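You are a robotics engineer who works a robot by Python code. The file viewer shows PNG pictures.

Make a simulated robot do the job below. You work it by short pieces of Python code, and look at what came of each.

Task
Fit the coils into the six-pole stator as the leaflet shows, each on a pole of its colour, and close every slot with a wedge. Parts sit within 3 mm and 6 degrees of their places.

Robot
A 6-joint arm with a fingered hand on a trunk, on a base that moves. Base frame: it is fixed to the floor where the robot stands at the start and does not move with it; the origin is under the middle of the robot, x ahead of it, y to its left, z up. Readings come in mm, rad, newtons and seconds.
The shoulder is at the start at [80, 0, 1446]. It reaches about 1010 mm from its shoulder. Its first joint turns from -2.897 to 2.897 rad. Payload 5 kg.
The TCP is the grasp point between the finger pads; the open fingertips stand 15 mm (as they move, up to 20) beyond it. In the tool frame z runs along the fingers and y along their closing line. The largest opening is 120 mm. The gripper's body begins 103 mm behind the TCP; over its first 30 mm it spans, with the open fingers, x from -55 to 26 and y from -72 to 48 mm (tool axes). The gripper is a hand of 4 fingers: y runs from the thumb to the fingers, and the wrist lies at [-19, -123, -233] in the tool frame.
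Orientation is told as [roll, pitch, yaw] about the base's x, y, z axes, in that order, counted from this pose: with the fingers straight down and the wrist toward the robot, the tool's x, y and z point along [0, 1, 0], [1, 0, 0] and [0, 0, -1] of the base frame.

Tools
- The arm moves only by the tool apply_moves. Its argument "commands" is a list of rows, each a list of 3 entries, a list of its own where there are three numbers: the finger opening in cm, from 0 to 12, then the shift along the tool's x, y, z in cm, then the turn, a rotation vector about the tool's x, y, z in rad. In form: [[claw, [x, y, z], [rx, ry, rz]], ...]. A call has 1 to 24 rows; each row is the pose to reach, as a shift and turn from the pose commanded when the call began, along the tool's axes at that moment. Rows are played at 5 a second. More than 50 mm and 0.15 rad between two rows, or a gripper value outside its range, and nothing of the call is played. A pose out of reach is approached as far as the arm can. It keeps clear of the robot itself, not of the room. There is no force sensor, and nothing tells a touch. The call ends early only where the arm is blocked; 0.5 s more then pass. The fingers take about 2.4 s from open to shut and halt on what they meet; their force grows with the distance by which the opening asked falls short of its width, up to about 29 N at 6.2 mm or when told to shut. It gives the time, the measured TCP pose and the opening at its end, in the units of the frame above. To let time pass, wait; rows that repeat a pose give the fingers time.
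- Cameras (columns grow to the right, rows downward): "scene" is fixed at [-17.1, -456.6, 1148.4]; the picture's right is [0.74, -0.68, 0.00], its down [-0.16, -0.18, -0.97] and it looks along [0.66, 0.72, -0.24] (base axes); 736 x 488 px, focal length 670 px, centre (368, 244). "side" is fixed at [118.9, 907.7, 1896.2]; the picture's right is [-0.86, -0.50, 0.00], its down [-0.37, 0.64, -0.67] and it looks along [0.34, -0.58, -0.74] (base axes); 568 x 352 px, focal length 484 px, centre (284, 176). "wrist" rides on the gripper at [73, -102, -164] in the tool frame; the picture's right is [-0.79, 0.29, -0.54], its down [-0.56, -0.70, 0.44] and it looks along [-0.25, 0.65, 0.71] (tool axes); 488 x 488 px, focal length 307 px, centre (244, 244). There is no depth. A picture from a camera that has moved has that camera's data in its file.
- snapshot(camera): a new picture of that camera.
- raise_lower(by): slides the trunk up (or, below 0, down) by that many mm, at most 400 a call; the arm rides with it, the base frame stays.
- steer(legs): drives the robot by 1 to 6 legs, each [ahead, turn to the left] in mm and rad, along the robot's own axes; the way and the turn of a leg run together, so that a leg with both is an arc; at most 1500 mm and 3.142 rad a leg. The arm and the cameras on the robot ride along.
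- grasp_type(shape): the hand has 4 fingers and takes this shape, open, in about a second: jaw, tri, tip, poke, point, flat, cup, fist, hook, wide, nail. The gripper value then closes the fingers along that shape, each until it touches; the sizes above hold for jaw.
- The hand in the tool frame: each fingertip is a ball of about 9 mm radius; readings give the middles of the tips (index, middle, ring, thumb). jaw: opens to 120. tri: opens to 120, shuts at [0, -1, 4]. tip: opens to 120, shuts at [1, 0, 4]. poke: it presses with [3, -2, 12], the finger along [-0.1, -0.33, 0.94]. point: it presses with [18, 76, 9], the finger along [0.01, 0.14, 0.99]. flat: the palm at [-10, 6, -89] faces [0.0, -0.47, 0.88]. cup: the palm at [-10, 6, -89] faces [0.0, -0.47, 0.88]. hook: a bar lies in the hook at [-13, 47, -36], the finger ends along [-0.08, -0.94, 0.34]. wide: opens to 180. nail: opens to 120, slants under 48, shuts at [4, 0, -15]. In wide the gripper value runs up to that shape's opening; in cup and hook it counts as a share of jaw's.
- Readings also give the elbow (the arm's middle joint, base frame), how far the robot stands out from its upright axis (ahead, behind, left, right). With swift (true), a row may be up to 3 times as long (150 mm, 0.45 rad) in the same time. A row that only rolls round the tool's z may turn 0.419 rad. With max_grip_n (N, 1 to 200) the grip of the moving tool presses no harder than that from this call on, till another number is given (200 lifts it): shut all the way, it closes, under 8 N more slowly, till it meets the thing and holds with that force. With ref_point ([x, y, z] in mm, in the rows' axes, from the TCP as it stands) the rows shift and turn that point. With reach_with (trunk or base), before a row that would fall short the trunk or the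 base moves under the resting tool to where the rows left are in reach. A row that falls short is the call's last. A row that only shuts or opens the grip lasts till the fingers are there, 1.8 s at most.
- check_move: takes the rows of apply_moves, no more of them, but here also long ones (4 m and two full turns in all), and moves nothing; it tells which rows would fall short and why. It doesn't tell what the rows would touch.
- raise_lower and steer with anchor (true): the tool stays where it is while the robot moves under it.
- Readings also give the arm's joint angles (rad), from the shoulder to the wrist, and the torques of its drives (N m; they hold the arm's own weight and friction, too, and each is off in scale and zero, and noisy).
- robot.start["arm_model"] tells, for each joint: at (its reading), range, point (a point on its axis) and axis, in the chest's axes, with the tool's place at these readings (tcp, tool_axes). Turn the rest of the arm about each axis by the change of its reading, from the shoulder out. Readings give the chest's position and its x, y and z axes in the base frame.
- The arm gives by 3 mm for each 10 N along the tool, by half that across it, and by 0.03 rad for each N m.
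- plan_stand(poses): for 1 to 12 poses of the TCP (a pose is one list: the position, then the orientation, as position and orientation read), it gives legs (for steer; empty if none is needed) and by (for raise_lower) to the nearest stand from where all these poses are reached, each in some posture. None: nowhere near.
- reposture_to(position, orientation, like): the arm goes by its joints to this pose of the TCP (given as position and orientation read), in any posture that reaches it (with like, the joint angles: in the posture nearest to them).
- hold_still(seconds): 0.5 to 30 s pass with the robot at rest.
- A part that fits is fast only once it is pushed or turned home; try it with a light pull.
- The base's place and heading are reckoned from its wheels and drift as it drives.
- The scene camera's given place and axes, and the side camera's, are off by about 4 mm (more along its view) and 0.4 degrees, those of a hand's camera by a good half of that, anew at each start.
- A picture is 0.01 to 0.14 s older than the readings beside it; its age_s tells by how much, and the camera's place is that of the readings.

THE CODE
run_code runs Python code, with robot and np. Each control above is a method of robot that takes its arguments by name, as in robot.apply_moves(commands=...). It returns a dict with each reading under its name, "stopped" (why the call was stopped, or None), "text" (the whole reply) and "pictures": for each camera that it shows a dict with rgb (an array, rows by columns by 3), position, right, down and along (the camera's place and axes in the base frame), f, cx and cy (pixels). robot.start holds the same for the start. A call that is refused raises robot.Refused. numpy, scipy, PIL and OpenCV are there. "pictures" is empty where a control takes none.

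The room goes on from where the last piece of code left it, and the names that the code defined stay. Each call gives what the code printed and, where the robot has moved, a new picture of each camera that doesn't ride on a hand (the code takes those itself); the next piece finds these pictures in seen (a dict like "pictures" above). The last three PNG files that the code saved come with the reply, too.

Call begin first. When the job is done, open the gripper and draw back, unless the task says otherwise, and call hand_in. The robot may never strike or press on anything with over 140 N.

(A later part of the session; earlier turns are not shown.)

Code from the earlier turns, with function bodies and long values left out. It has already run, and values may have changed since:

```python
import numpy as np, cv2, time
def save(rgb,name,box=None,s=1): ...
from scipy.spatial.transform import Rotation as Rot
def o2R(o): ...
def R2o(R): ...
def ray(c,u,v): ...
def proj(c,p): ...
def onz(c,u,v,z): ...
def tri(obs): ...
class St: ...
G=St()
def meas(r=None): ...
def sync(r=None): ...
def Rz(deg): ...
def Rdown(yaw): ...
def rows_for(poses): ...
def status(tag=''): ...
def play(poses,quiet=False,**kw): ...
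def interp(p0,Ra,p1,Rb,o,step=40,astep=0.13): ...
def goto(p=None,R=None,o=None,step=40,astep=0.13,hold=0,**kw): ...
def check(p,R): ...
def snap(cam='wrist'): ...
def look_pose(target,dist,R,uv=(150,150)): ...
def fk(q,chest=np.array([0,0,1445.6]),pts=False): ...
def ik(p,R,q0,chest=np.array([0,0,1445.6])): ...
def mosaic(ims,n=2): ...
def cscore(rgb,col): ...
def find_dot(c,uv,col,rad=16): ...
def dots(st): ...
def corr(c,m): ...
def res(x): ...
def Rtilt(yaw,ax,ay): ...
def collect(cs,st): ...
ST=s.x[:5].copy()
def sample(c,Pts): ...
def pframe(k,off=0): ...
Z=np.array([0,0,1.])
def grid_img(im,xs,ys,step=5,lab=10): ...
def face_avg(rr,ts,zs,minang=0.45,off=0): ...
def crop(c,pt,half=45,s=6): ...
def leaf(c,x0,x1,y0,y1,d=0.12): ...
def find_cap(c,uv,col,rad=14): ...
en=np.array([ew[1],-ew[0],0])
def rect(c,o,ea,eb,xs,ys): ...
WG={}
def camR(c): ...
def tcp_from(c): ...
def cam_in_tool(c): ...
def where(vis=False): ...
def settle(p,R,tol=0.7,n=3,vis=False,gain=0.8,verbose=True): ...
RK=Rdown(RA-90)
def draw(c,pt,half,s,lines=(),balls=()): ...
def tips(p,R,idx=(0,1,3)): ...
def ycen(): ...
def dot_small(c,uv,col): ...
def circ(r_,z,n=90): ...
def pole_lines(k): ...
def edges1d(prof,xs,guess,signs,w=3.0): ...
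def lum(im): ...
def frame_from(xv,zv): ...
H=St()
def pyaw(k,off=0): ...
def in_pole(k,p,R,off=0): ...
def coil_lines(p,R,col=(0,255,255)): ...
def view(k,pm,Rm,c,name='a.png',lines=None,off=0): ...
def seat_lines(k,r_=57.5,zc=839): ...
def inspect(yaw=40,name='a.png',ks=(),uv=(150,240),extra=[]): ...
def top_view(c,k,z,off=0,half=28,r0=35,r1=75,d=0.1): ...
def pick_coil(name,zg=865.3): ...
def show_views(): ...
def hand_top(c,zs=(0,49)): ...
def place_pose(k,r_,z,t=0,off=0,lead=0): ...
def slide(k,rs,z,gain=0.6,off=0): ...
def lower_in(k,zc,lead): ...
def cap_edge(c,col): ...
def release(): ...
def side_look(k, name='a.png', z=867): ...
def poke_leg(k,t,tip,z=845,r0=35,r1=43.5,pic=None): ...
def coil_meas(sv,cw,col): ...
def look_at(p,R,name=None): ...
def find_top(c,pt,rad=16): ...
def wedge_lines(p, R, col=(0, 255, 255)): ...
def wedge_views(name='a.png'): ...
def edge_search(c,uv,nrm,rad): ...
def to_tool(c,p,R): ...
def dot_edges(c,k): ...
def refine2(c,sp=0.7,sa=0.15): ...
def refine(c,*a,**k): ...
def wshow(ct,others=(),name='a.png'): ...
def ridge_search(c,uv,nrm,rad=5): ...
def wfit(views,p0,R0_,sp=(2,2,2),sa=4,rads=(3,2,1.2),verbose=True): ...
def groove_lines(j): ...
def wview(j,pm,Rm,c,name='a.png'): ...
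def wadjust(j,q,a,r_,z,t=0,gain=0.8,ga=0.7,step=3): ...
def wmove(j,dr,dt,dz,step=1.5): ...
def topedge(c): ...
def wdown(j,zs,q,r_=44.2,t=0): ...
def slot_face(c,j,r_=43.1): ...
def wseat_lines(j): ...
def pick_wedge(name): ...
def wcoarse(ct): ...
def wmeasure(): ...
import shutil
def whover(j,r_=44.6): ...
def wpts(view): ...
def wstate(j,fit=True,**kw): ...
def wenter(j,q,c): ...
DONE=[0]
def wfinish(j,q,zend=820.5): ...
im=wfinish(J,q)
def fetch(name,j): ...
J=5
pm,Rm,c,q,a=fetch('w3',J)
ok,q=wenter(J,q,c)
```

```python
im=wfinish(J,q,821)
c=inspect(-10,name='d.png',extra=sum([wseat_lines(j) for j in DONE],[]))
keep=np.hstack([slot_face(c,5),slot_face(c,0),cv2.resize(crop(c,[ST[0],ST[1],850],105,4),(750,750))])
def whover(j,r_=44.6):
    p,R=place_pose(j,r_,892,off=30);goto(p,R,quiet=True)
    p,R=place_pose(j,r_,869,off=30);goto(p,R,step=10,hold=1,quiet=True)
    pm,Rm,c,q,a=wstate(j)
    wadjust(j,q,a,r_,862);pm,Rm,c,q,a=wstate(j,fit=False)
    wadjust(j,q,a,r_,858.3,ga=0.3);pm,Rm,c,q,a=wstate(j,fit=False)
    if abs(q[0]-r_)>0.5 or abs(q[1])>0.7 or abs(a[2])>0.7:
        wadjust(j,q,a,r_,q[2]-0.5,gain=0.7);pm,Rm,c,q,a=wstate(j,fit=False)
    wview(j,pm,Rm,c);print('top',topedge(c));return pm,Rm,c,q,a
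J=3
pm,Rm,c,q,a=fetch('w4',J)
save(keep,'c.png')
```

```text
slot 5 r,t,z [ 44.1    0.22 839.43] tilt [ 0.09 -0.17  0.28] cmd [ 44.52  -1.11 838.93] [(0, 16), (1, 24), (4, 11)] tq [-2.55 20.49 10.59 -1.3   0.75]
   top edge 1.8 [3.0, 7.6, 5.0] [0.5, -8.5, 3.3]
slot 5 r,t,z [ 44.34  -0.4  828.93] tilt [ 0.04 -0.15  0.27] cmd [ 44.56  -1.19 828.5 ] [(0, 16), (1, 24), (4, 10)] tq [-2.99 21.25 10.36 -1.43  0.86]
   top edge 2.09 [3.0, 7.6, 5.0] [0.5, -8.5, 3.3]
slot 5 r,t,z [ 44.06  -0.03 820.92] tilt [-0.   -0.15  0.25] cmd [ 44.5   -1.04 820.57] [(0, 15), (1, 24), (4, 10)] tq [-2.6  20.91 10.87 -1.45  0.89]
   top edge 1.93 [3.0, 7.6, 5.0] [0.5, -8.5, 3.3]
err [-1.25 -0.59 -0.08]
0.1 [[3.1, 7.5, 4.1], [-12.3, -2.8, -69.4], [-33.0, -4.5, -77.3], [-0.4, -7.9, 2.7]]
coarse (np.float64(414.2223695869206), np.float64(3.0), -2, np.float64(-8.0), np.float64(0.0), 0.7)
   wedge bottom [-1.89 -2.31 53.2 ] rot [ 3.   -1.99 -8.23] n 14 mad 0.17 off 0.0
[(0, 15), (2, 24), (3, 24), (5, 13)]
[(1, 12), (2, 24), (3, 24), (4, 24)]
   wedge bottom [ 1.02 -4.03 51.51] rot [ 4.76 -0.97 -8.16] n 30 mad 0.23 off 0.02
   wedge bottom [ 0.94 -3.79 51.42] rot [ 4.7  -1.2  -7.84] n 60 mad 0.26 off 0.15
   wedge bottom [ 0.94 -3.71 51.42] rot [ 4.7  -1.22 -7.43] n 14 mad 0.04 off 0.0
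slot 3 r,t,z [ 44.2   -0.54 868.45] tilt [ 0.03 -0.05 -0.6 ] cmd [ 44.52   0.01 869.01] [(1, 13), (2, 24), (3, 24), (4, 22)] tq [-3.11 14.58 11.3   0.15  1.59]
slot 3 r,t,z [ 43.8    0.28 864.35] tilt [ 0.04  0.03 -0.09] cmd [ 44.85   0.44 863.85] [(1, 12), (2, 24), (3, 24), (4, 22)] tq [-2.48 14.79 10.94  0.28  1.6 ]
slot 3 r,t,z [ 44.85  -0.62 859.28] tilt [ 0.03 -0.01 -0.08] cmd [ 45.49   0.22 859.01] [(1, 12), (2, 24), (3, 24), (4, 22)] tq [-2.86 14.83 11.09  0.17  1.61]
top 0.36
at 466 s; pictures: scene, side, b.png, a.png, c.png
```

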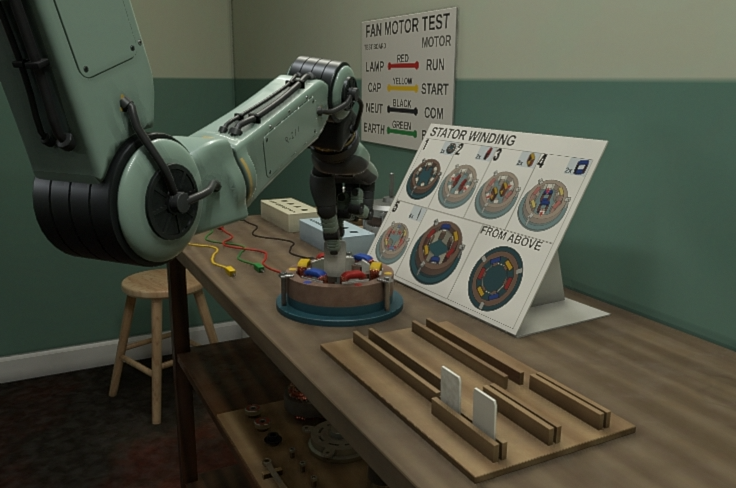

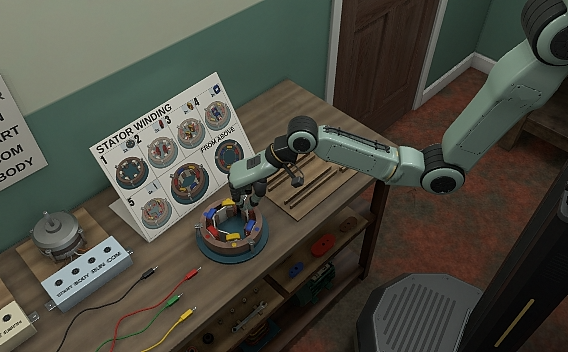

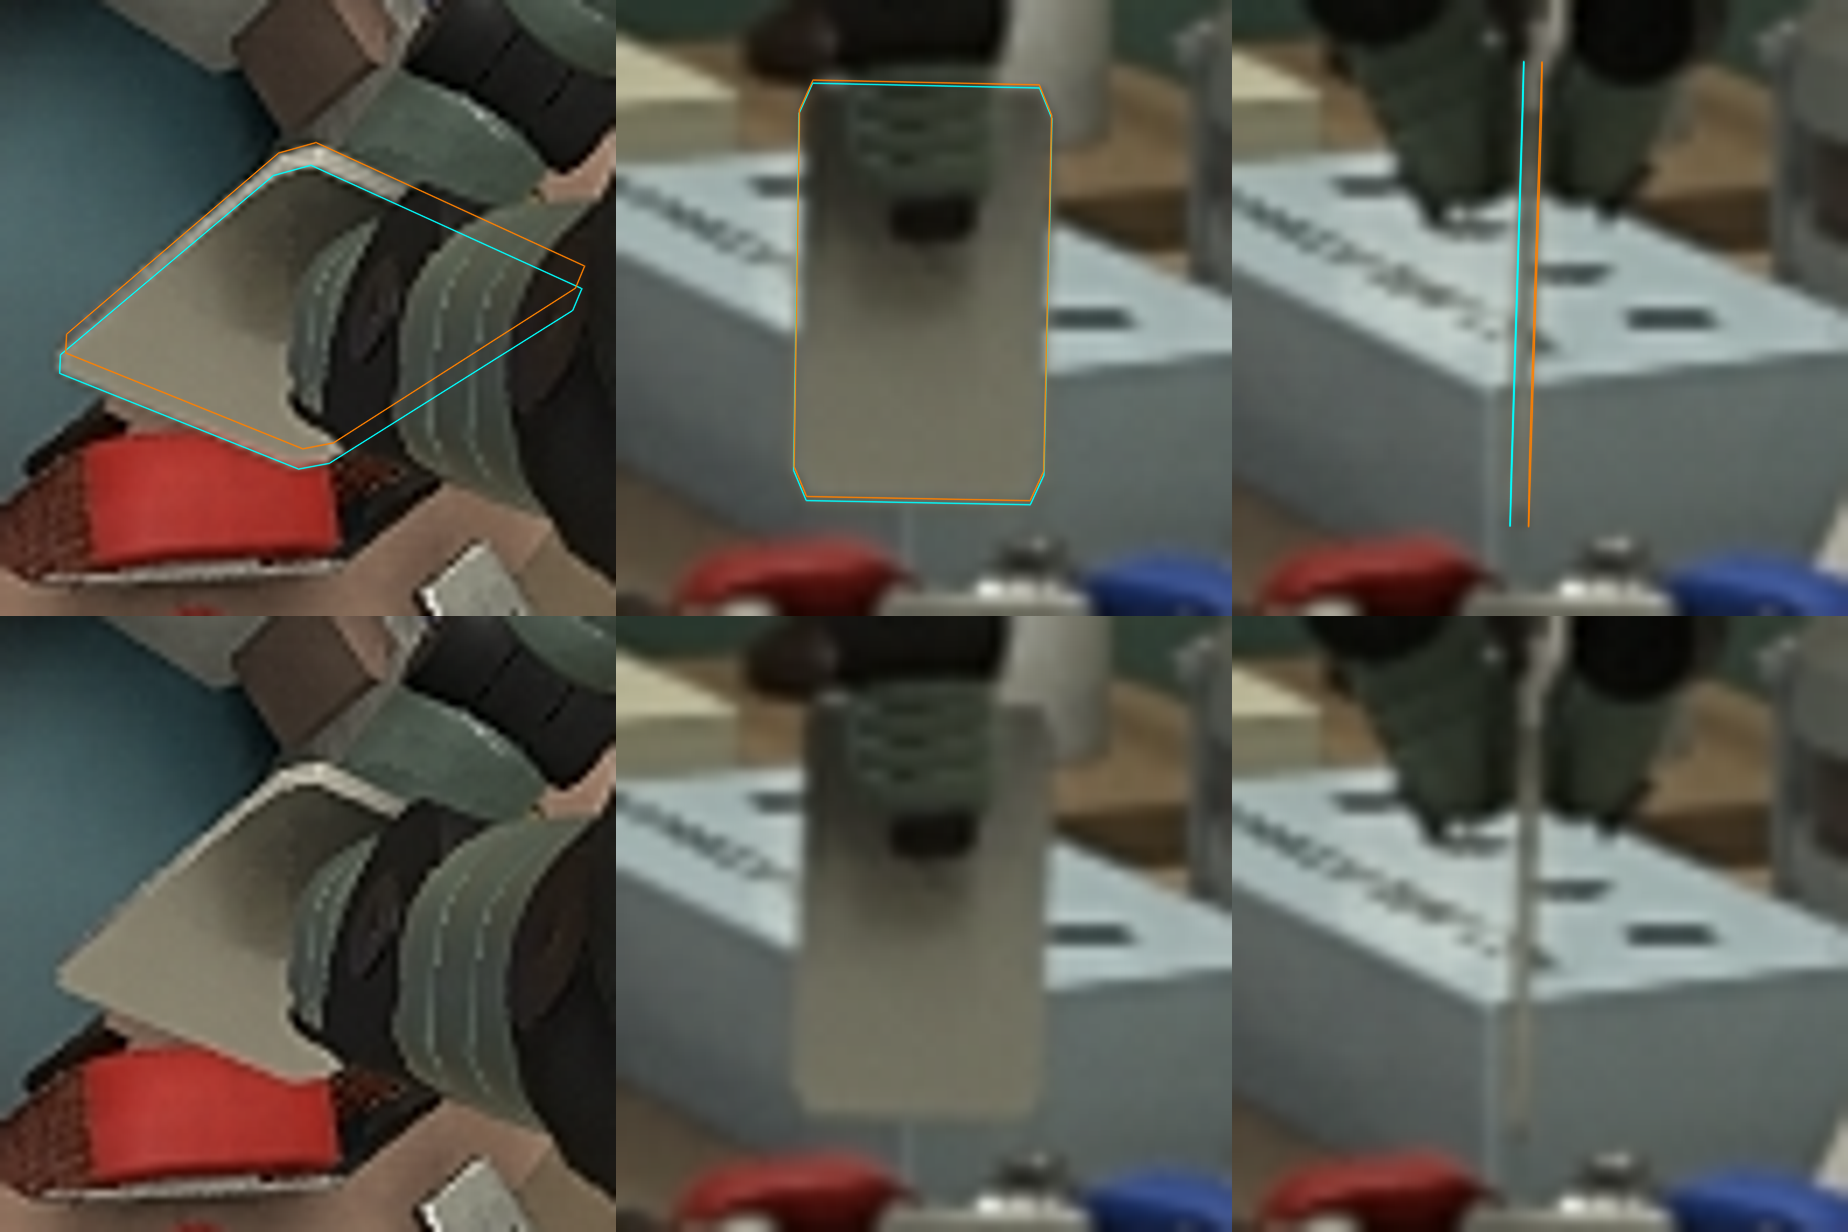

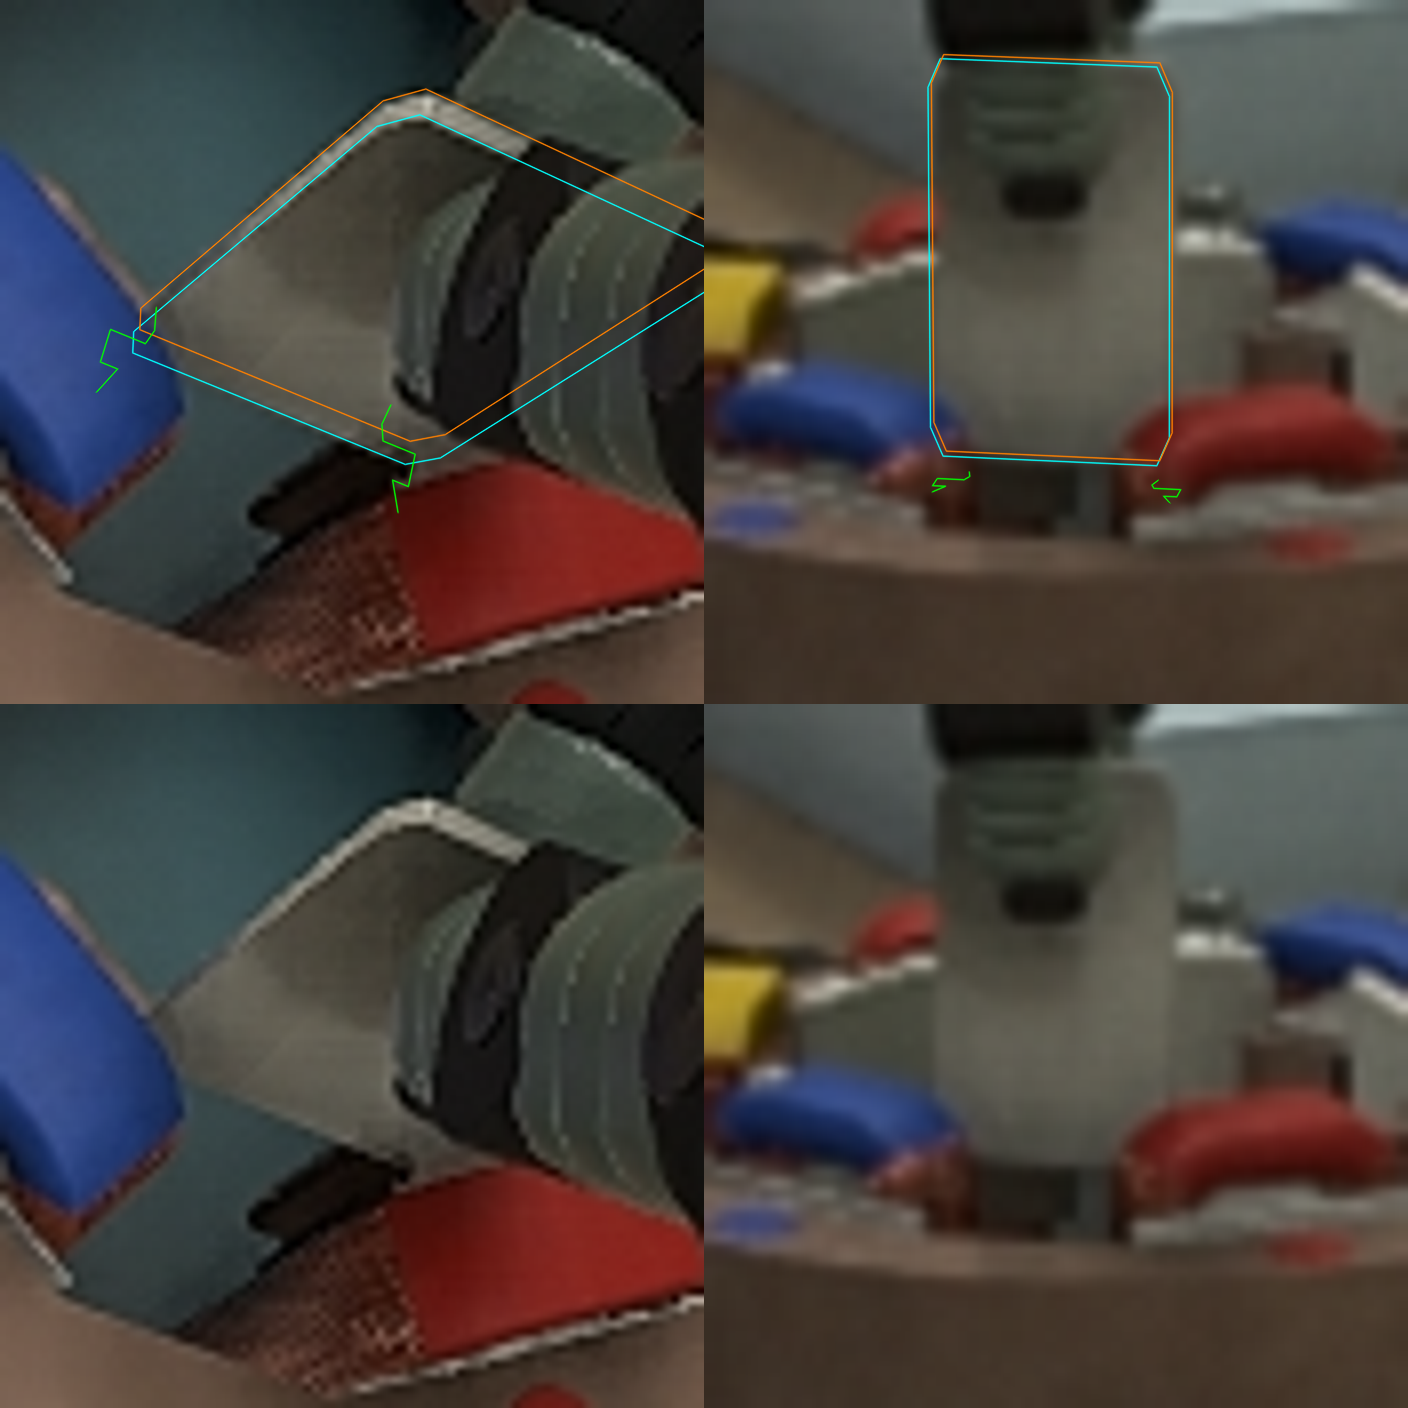

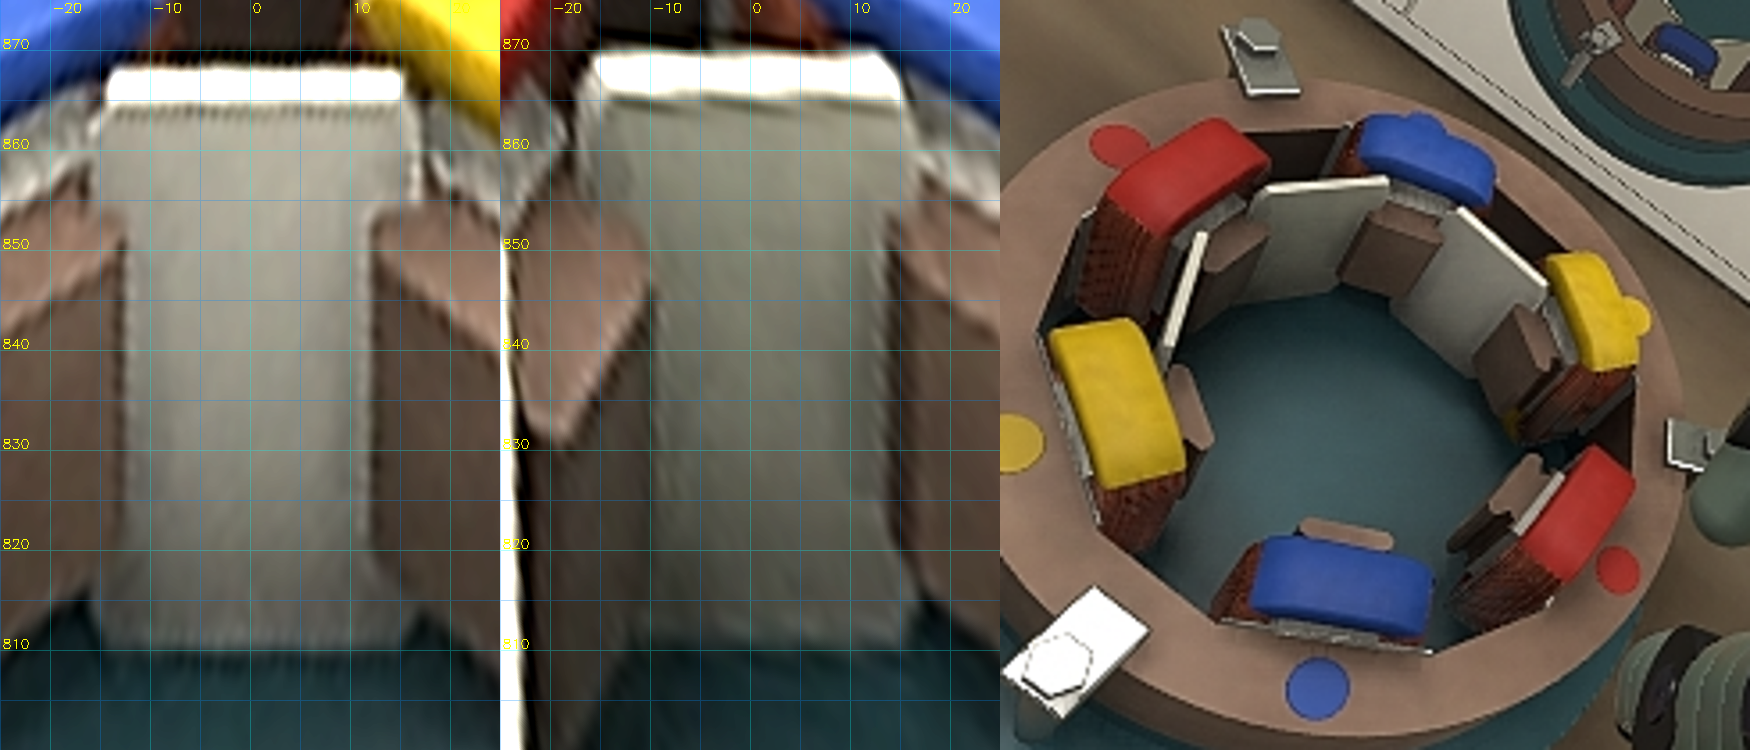

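```python
ok,q=wenter(J,q,c)
```

```text
slot 3 r,t,z [ 44.53   0.12 855.79] tilt [ 0.03 -0.03 -0.11] cmd [ 45.33   0.53 855.93] [(1, 12), (2, 24), (3, 24), (4, 22)] tq [-3.14 14.6  11.46  0.2   1.48]
   top 0.01
slot 3 r,t,z [ 44.31   0.   854.25] tilt [ 0.07 -0.03 -0.13] cmd [ 45.26   0.47 853.95] [(1, 12), (2, 24), (3, 24), (4, 19)] tq [-2.88 14.52 10.93  0.23  1.59]
   top 0.0
slot 3 r,t,z [ 44.85   0.04 851.48] tilt [ 0.04 -0.01 -0.12] cmd [ 45.13   0.47 850.99] [(1, 12), (2, 24), (3, 24), (4, 22)] tq [-2.82 14.54 10.92  0.22  1.59]
   top -0.04
slot 3 r,t,z [ 44.66  -0.06 848.19] tilt [ 0.08 -0.04 -0.13] cmd [ 44.74   0.45 847.51] [(1, 12), (2, 24), (3, 24), (4, 21)] tq [-2.7  14.44 10.78  0.26  1.61]
   top -0.01
at 470 s; pictures: scene, side, a.png
```

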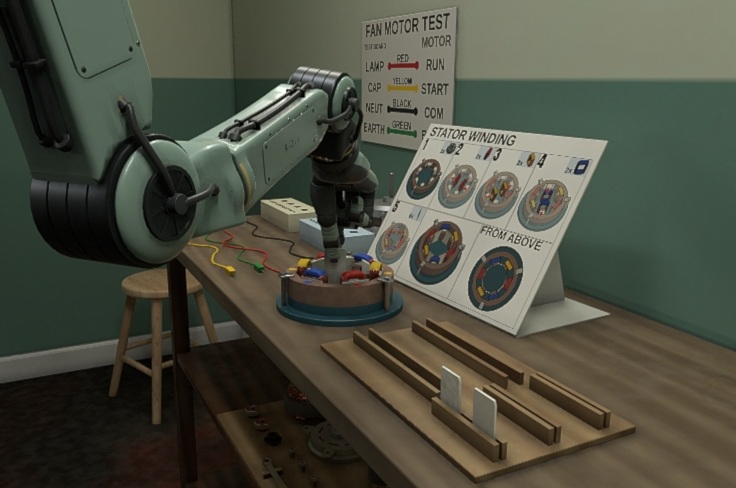

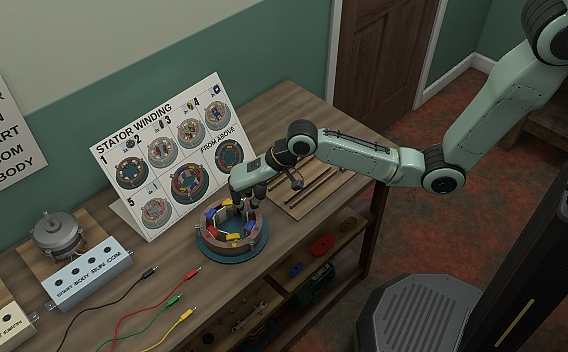

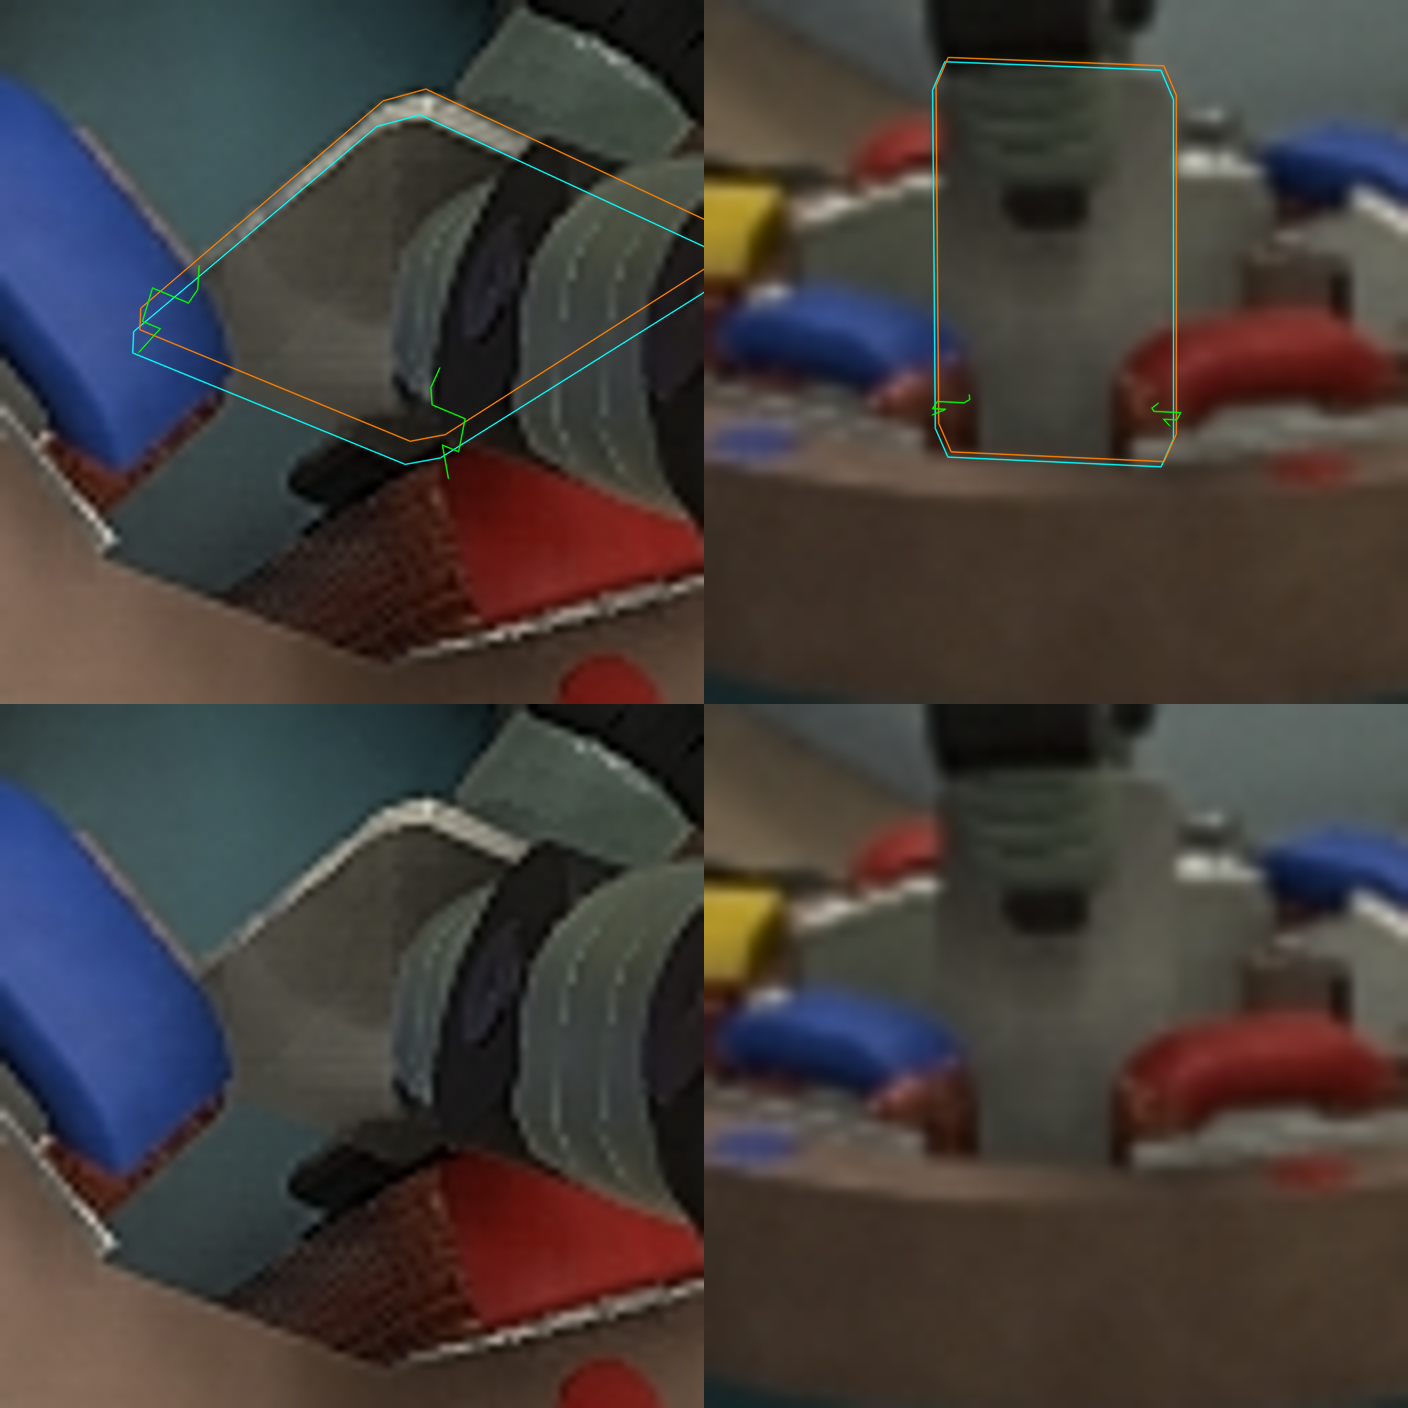

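```python
im=wfinish(J,q,822);save(im,'c.png')
c=inspect(-30,name='b.png',extra=sum([wseat_lines(j) for j in DONE],[]))
for k in('w1','w2'):
    r=robot.check_move(commands=rows_for([(WG[k]*[1,1,0]+Z*925,RK,22),(WG[k]*[1,1,0]+Z*861,RK,22),(WG[k]*[1,1,0]+Z*960,RK,22)]));print(r['text'])
```

```text
slot 3 r,t,z [ 44.25  -0.13 839.05] tilt [ 0.08 -0.03 -0.15] cmd [ 44.56   0.47 838.32] [(1, 11), (2, 24), (3, 24), (4, 19)] tq [-2.75 14.37 11.    0.18  1.6 ]
   top edge 0.37 [2.6, 6.8, 5.5] [1.0, -8.3, 3.2]
slot 3 r,t,z [ 43.84  -0.18 828.28] tilt [ 0.02 -0.07 -0.11] cmd [ 44.54   0.53 828.27] [(1, 10), (2, 24), (3, 24), (4, 21)] tq [-2.73 14.48 11.3   0.27  1.64]
   top edge 0.37 [2.6, 6.8, 5.5] [0.0, -8.4, 2.7]
slot 3 r,t,z [ 44.38  -0.16 822.82] tilt [ 0.06  0.02 -0.15] cmd [ 44.68   0.6  821.99] [(1, 11), (2, 24), (3, 24), (4, 16)] tq [-2.76 14.41 10.84  0.26  1.59]
   top edge 0.27 [2.6, 6.8, 5.5] [0.0, -8.4, 2.7]
every row is in reach
fingertips at the last pose, as now bent (base frame): [[479.0, -64.0, 955.0], [454.0, -69.0, 1015.0], [444.0, -90.0, 1025.0], [440.0, -54.0, 957.0]]
every row is in reach
fingertips at the last pose, as now bent (base frame): [[465.0, -118.0, 955.0], [439.0, -123.0, 1015.0], [430.0, -144.0, 1025.0], [426.0, -108.0, 957.0]]
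at 479 s; pictures: scene, side, c.png, b.png
```

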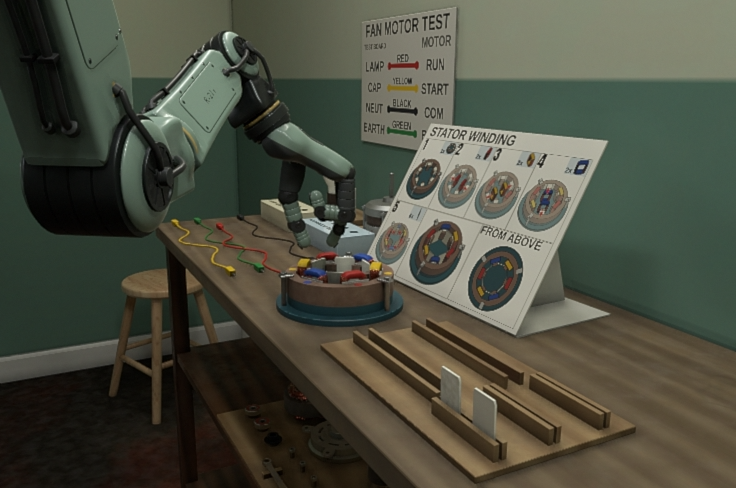

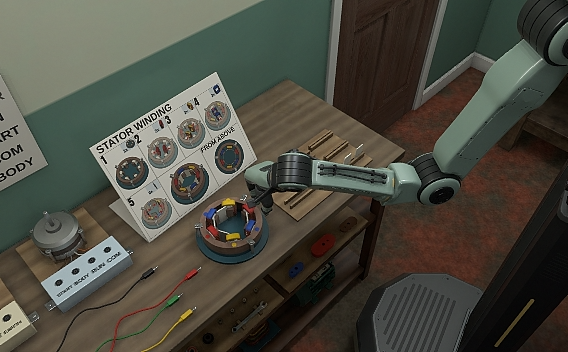

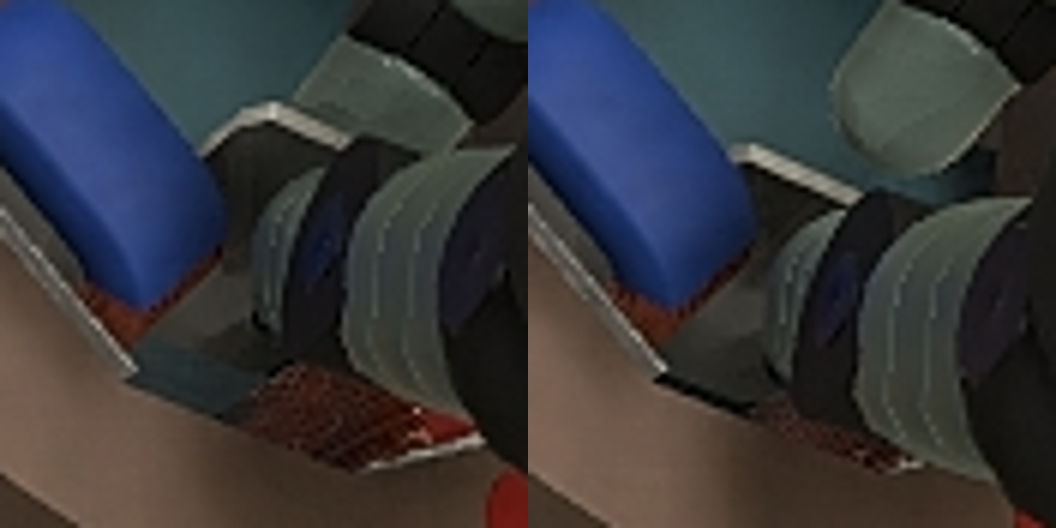

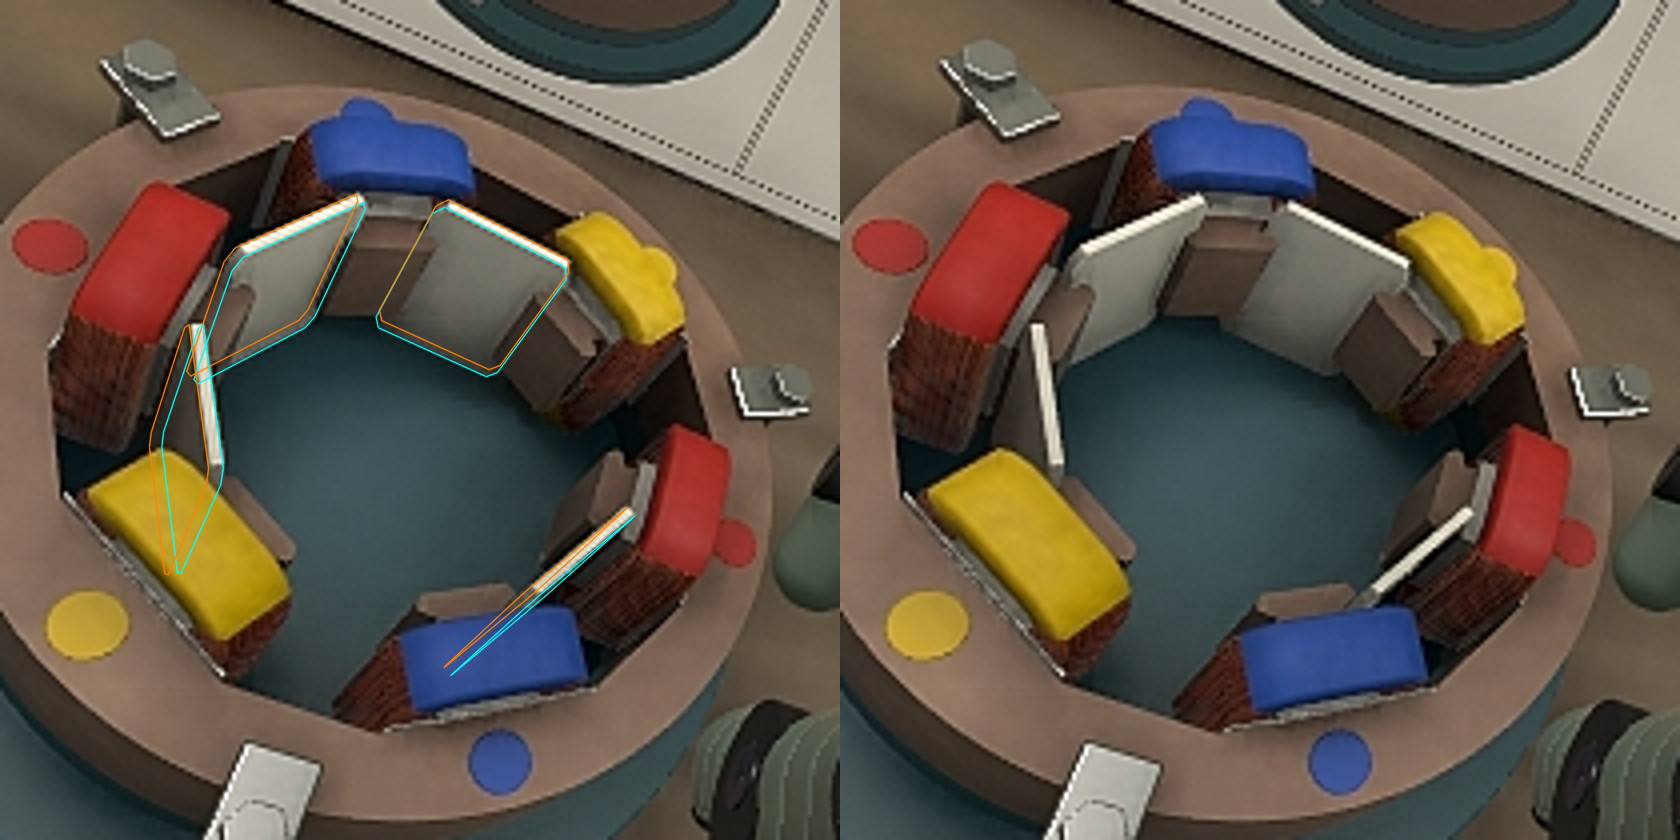

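```python
goto([540,100,930],RK,quiet=True)
goto(WG['w1']*[1,1,0]+Z*925,RK,step=20,hold=1)
print(G.last['elbow'],G.last['joint torques'],G.last['joint angles'])
```

```text
t 483.0 pos [461.2 -60.4 925.4] ori [  0.17   0.   -15.24] open 20.5 dp [0.63 0.02 0.4 ] dR [ 0.17 -0.05 -0.04] stopped None
[19.3, 10.9, 1040.2] [-2.56, 3.34, -1.43, 10.83, -0.21, 1.36, 0.12] [0.182, -0.243, 0.0, 2.278, -0.049, -1.391, 0.079]
at 483 s; pictures: scene, side
```

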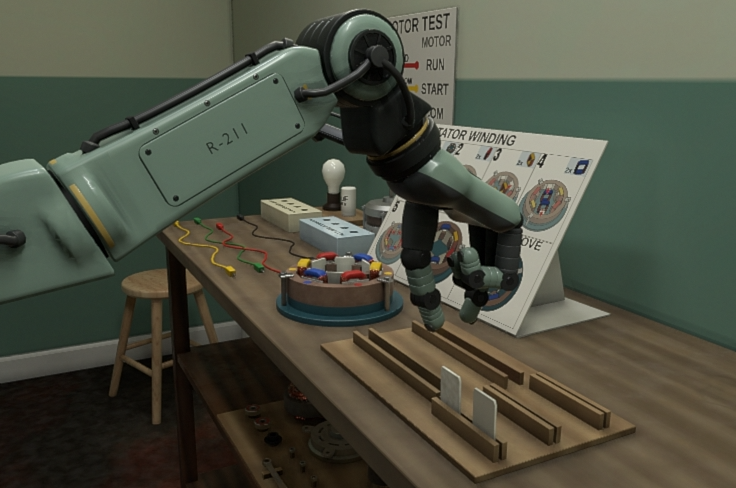

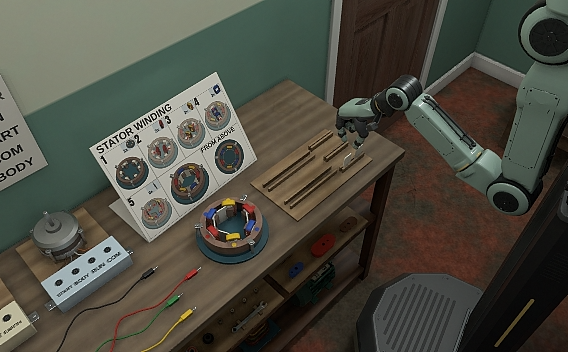

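```python
d=snap('side');save(d['rgb'],'a.png',(420,120,568,352),4)
for uv in((553,182),(527,222),(500,265),(480,298)):
    o_,dd=ray(d,*uv);print([ (o_+dd*(yy-o_[1])/dd[1]).round() for yy in(-80,-40,0,40)])
print(proj(d,G.last['elbow']))
```

```text
[array([ -54.,  -80., 1024.]), array([ -47.,  -40., 1059.]), array([ -40.,    0., 1094.]), array([ -33.,   40., 1130.])]
[array([-52., -80., 862.]), array([-45., -40., 904.]), array([-38.,   0., 946.]), array([-31.,  40., 988.])]
[array([-51., -80., 647.]), array([-44., -40., 698.]), array([-37.,   0., 749.]), array([-31.,  40., 799.])]
[array([-53., -80., 445.]), array([-46., -40., 504.]), array([-39.,   0., 562.]), array([-32.,  40., 621.])]
[515.74 190.88]
at 483 s; pictures: a.png
```

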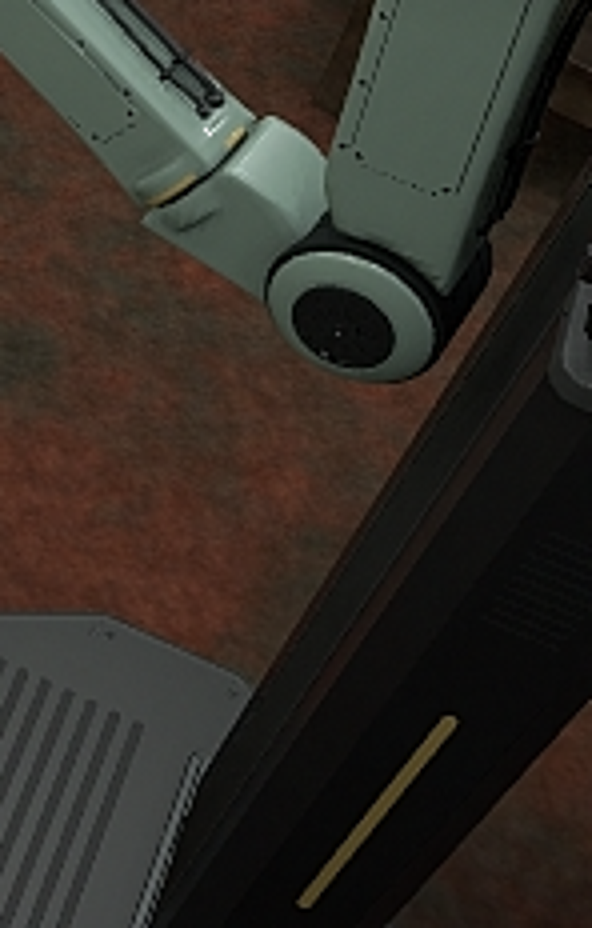

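```python
for ch in(1300,1380,1445.6,1500,1555):
    out=[]
    for k in('w1','w2'):
        for z in(861,925):
            q_,e,m=ik(WG[k]*[1,1,0]+Z*z,RK,G.last['joint angles'],np.array([0,0,ch]));out.append((fk(q_,np.array([0,0,ch]),True)[2][3].round().tolist(),round(m,2)))
    print(ch,out)
for ax in (6,10,15):
    R=RK@Rot.from_rotvec(np.radians([ax,0,0])).as_matrix()
    print(ax,[fk(ik(WG[k],R,G.last['joint angles'])[0],pts=True)[2][3].round() for k in('w1','w2')])
```

```text
1300 [([66.0, 2.0, 891.0], np.float64(0.12)), ([123.0, -8.0, 894.0], np.float64(0.01)), ([68.0, 5.0, 891.0], np.float64(0.12)), ([122.0, -18.0, 894.0], np.float64(0.01))]
1380 [([21.0, 10.0, 976.0], np.float64(0.29)), ([54.0, 4.0, 972.0], np.float64(0.15)), ([26.0, 22.0, 975.0], np.float64(0.29)), ([57.0, 9.0, 972.0], np.float64(0.15))]
1445.6 [([4.0, 14.0, 1044.0], np.float64(0.45)), ([21.0, 11.0, 1041.0], np.float64(0.29)), ([10.0, 29.0, 1044.0], np.float64(0.45)), ([25.0, 22.0, 1041.0], np.float64(0.29))]
1500 [([0.0, 14.0, 1099.0], np.float64(0.6)), ([5.0, 13.0, 1098.0], np.float64(0.42)), ([6.0, 30.0, 1099.0], np.float64(0.61)), ([11.0, 28.0, 1098.0], np.float64(0.43))]
1555 [([5.0, 13.0, 1153.0], np.float64(0.77)), ([0.0, 14.0, 1154.0], np.float64(0.58)), ([11.0, 28.0, 1153.0], np.float64(0.78)), ([6.0, 30.0, 1154.0], np.float64(0.58))]
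6 [array([  31.,    9., 1040.]), array([  35.,   18., 1040.])]
10 [array([  50.,    6., 1038.]), array([  52.,   11., 1038.])]
15 [array([  73.,    1., 1037.]), array([  74.,    2., 1037.])]
at 483 s; pictures: none, as the robot has not moved
```

```python
RK0=RK.copy();RK=RK0@Rot.from_rotvec(np.radians([5,0,0])).as_matrix()
WG['w1']=WG['w1']+0.35*en;WG['w2']=WG['w2']+0.35*en
J=2
pm,Rm,c,q,a=fetch('w1',J)
```

```text
err [-0.92 -0.9  -0.94]
1.4 [[2.7, 8.4, 5.9], [-10.8, -2.7, -70.4], [-32.7, -4.5, -77.4], [0.1, -7.9, 3.7]]
coarse (np.float64(384.1321063639296), np.float64(1.0), -2, np.float64(-8.0), np.float64(0.0), -0.7)
   wedge bottom [-1.77 -1.18 53.26] rot [ 1.02 -1.99 -9.35] n 14 mad 0.19 off 0.0
[(0, 16), (2, 24), (3, 24), (5, 14)]
[(1, 12), (2, 24), (3, 24), (4, 23)]
   wedge bottom [-1.21 -2.22 53.19] rot [ 2.64 -1.63 -9.32] n 30 mad 0.35 off 0.01
   wedge bottom [-1.76 -2.37 53.15] rot [ 3.08 -3.44 -8.66] n 60 mad 0.39 off -0.03
   wedge bottom [-1.76 -2.6  53.15] rot [ 3.03 -3.47 -7.33] n 14 mad 0.18 off 0.0
slot 2 r,t,z [ 45.7   -0.32 869.13] tilt [ 0.1  -0.05 -1.33] cmd [ 44.82  -0.03 868.99] [(0, 13), (1, 24), (2, 24), (3, 24)] tq [-2.24 18.76  9.96 -1.24  0.95]
slot 2 r,t,z [ 43.79  -0.47 863.25] tilt [-0.19  0.06 -0.51] cmd [ 43.94   0.22 863.28] [(0, 13), (1, 24), (2, 24), (3, 24)] tq [-2.6  17.68 10.48 -1.28  0.92]
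slot 2 r,t,z [ 44.98  -0.3  859.3 ] tilt [-0.19  0.05 -0.51] cmd [ 44.59   0.6  859.32] [(0, 13), (1, 24), (2, 24), (3, 24)] tq [-3.16 17.69 10.2  -1.39  0.93]
top 1.47
at 501 s; pictures: scene, side, c.png, b.png, a.png
```

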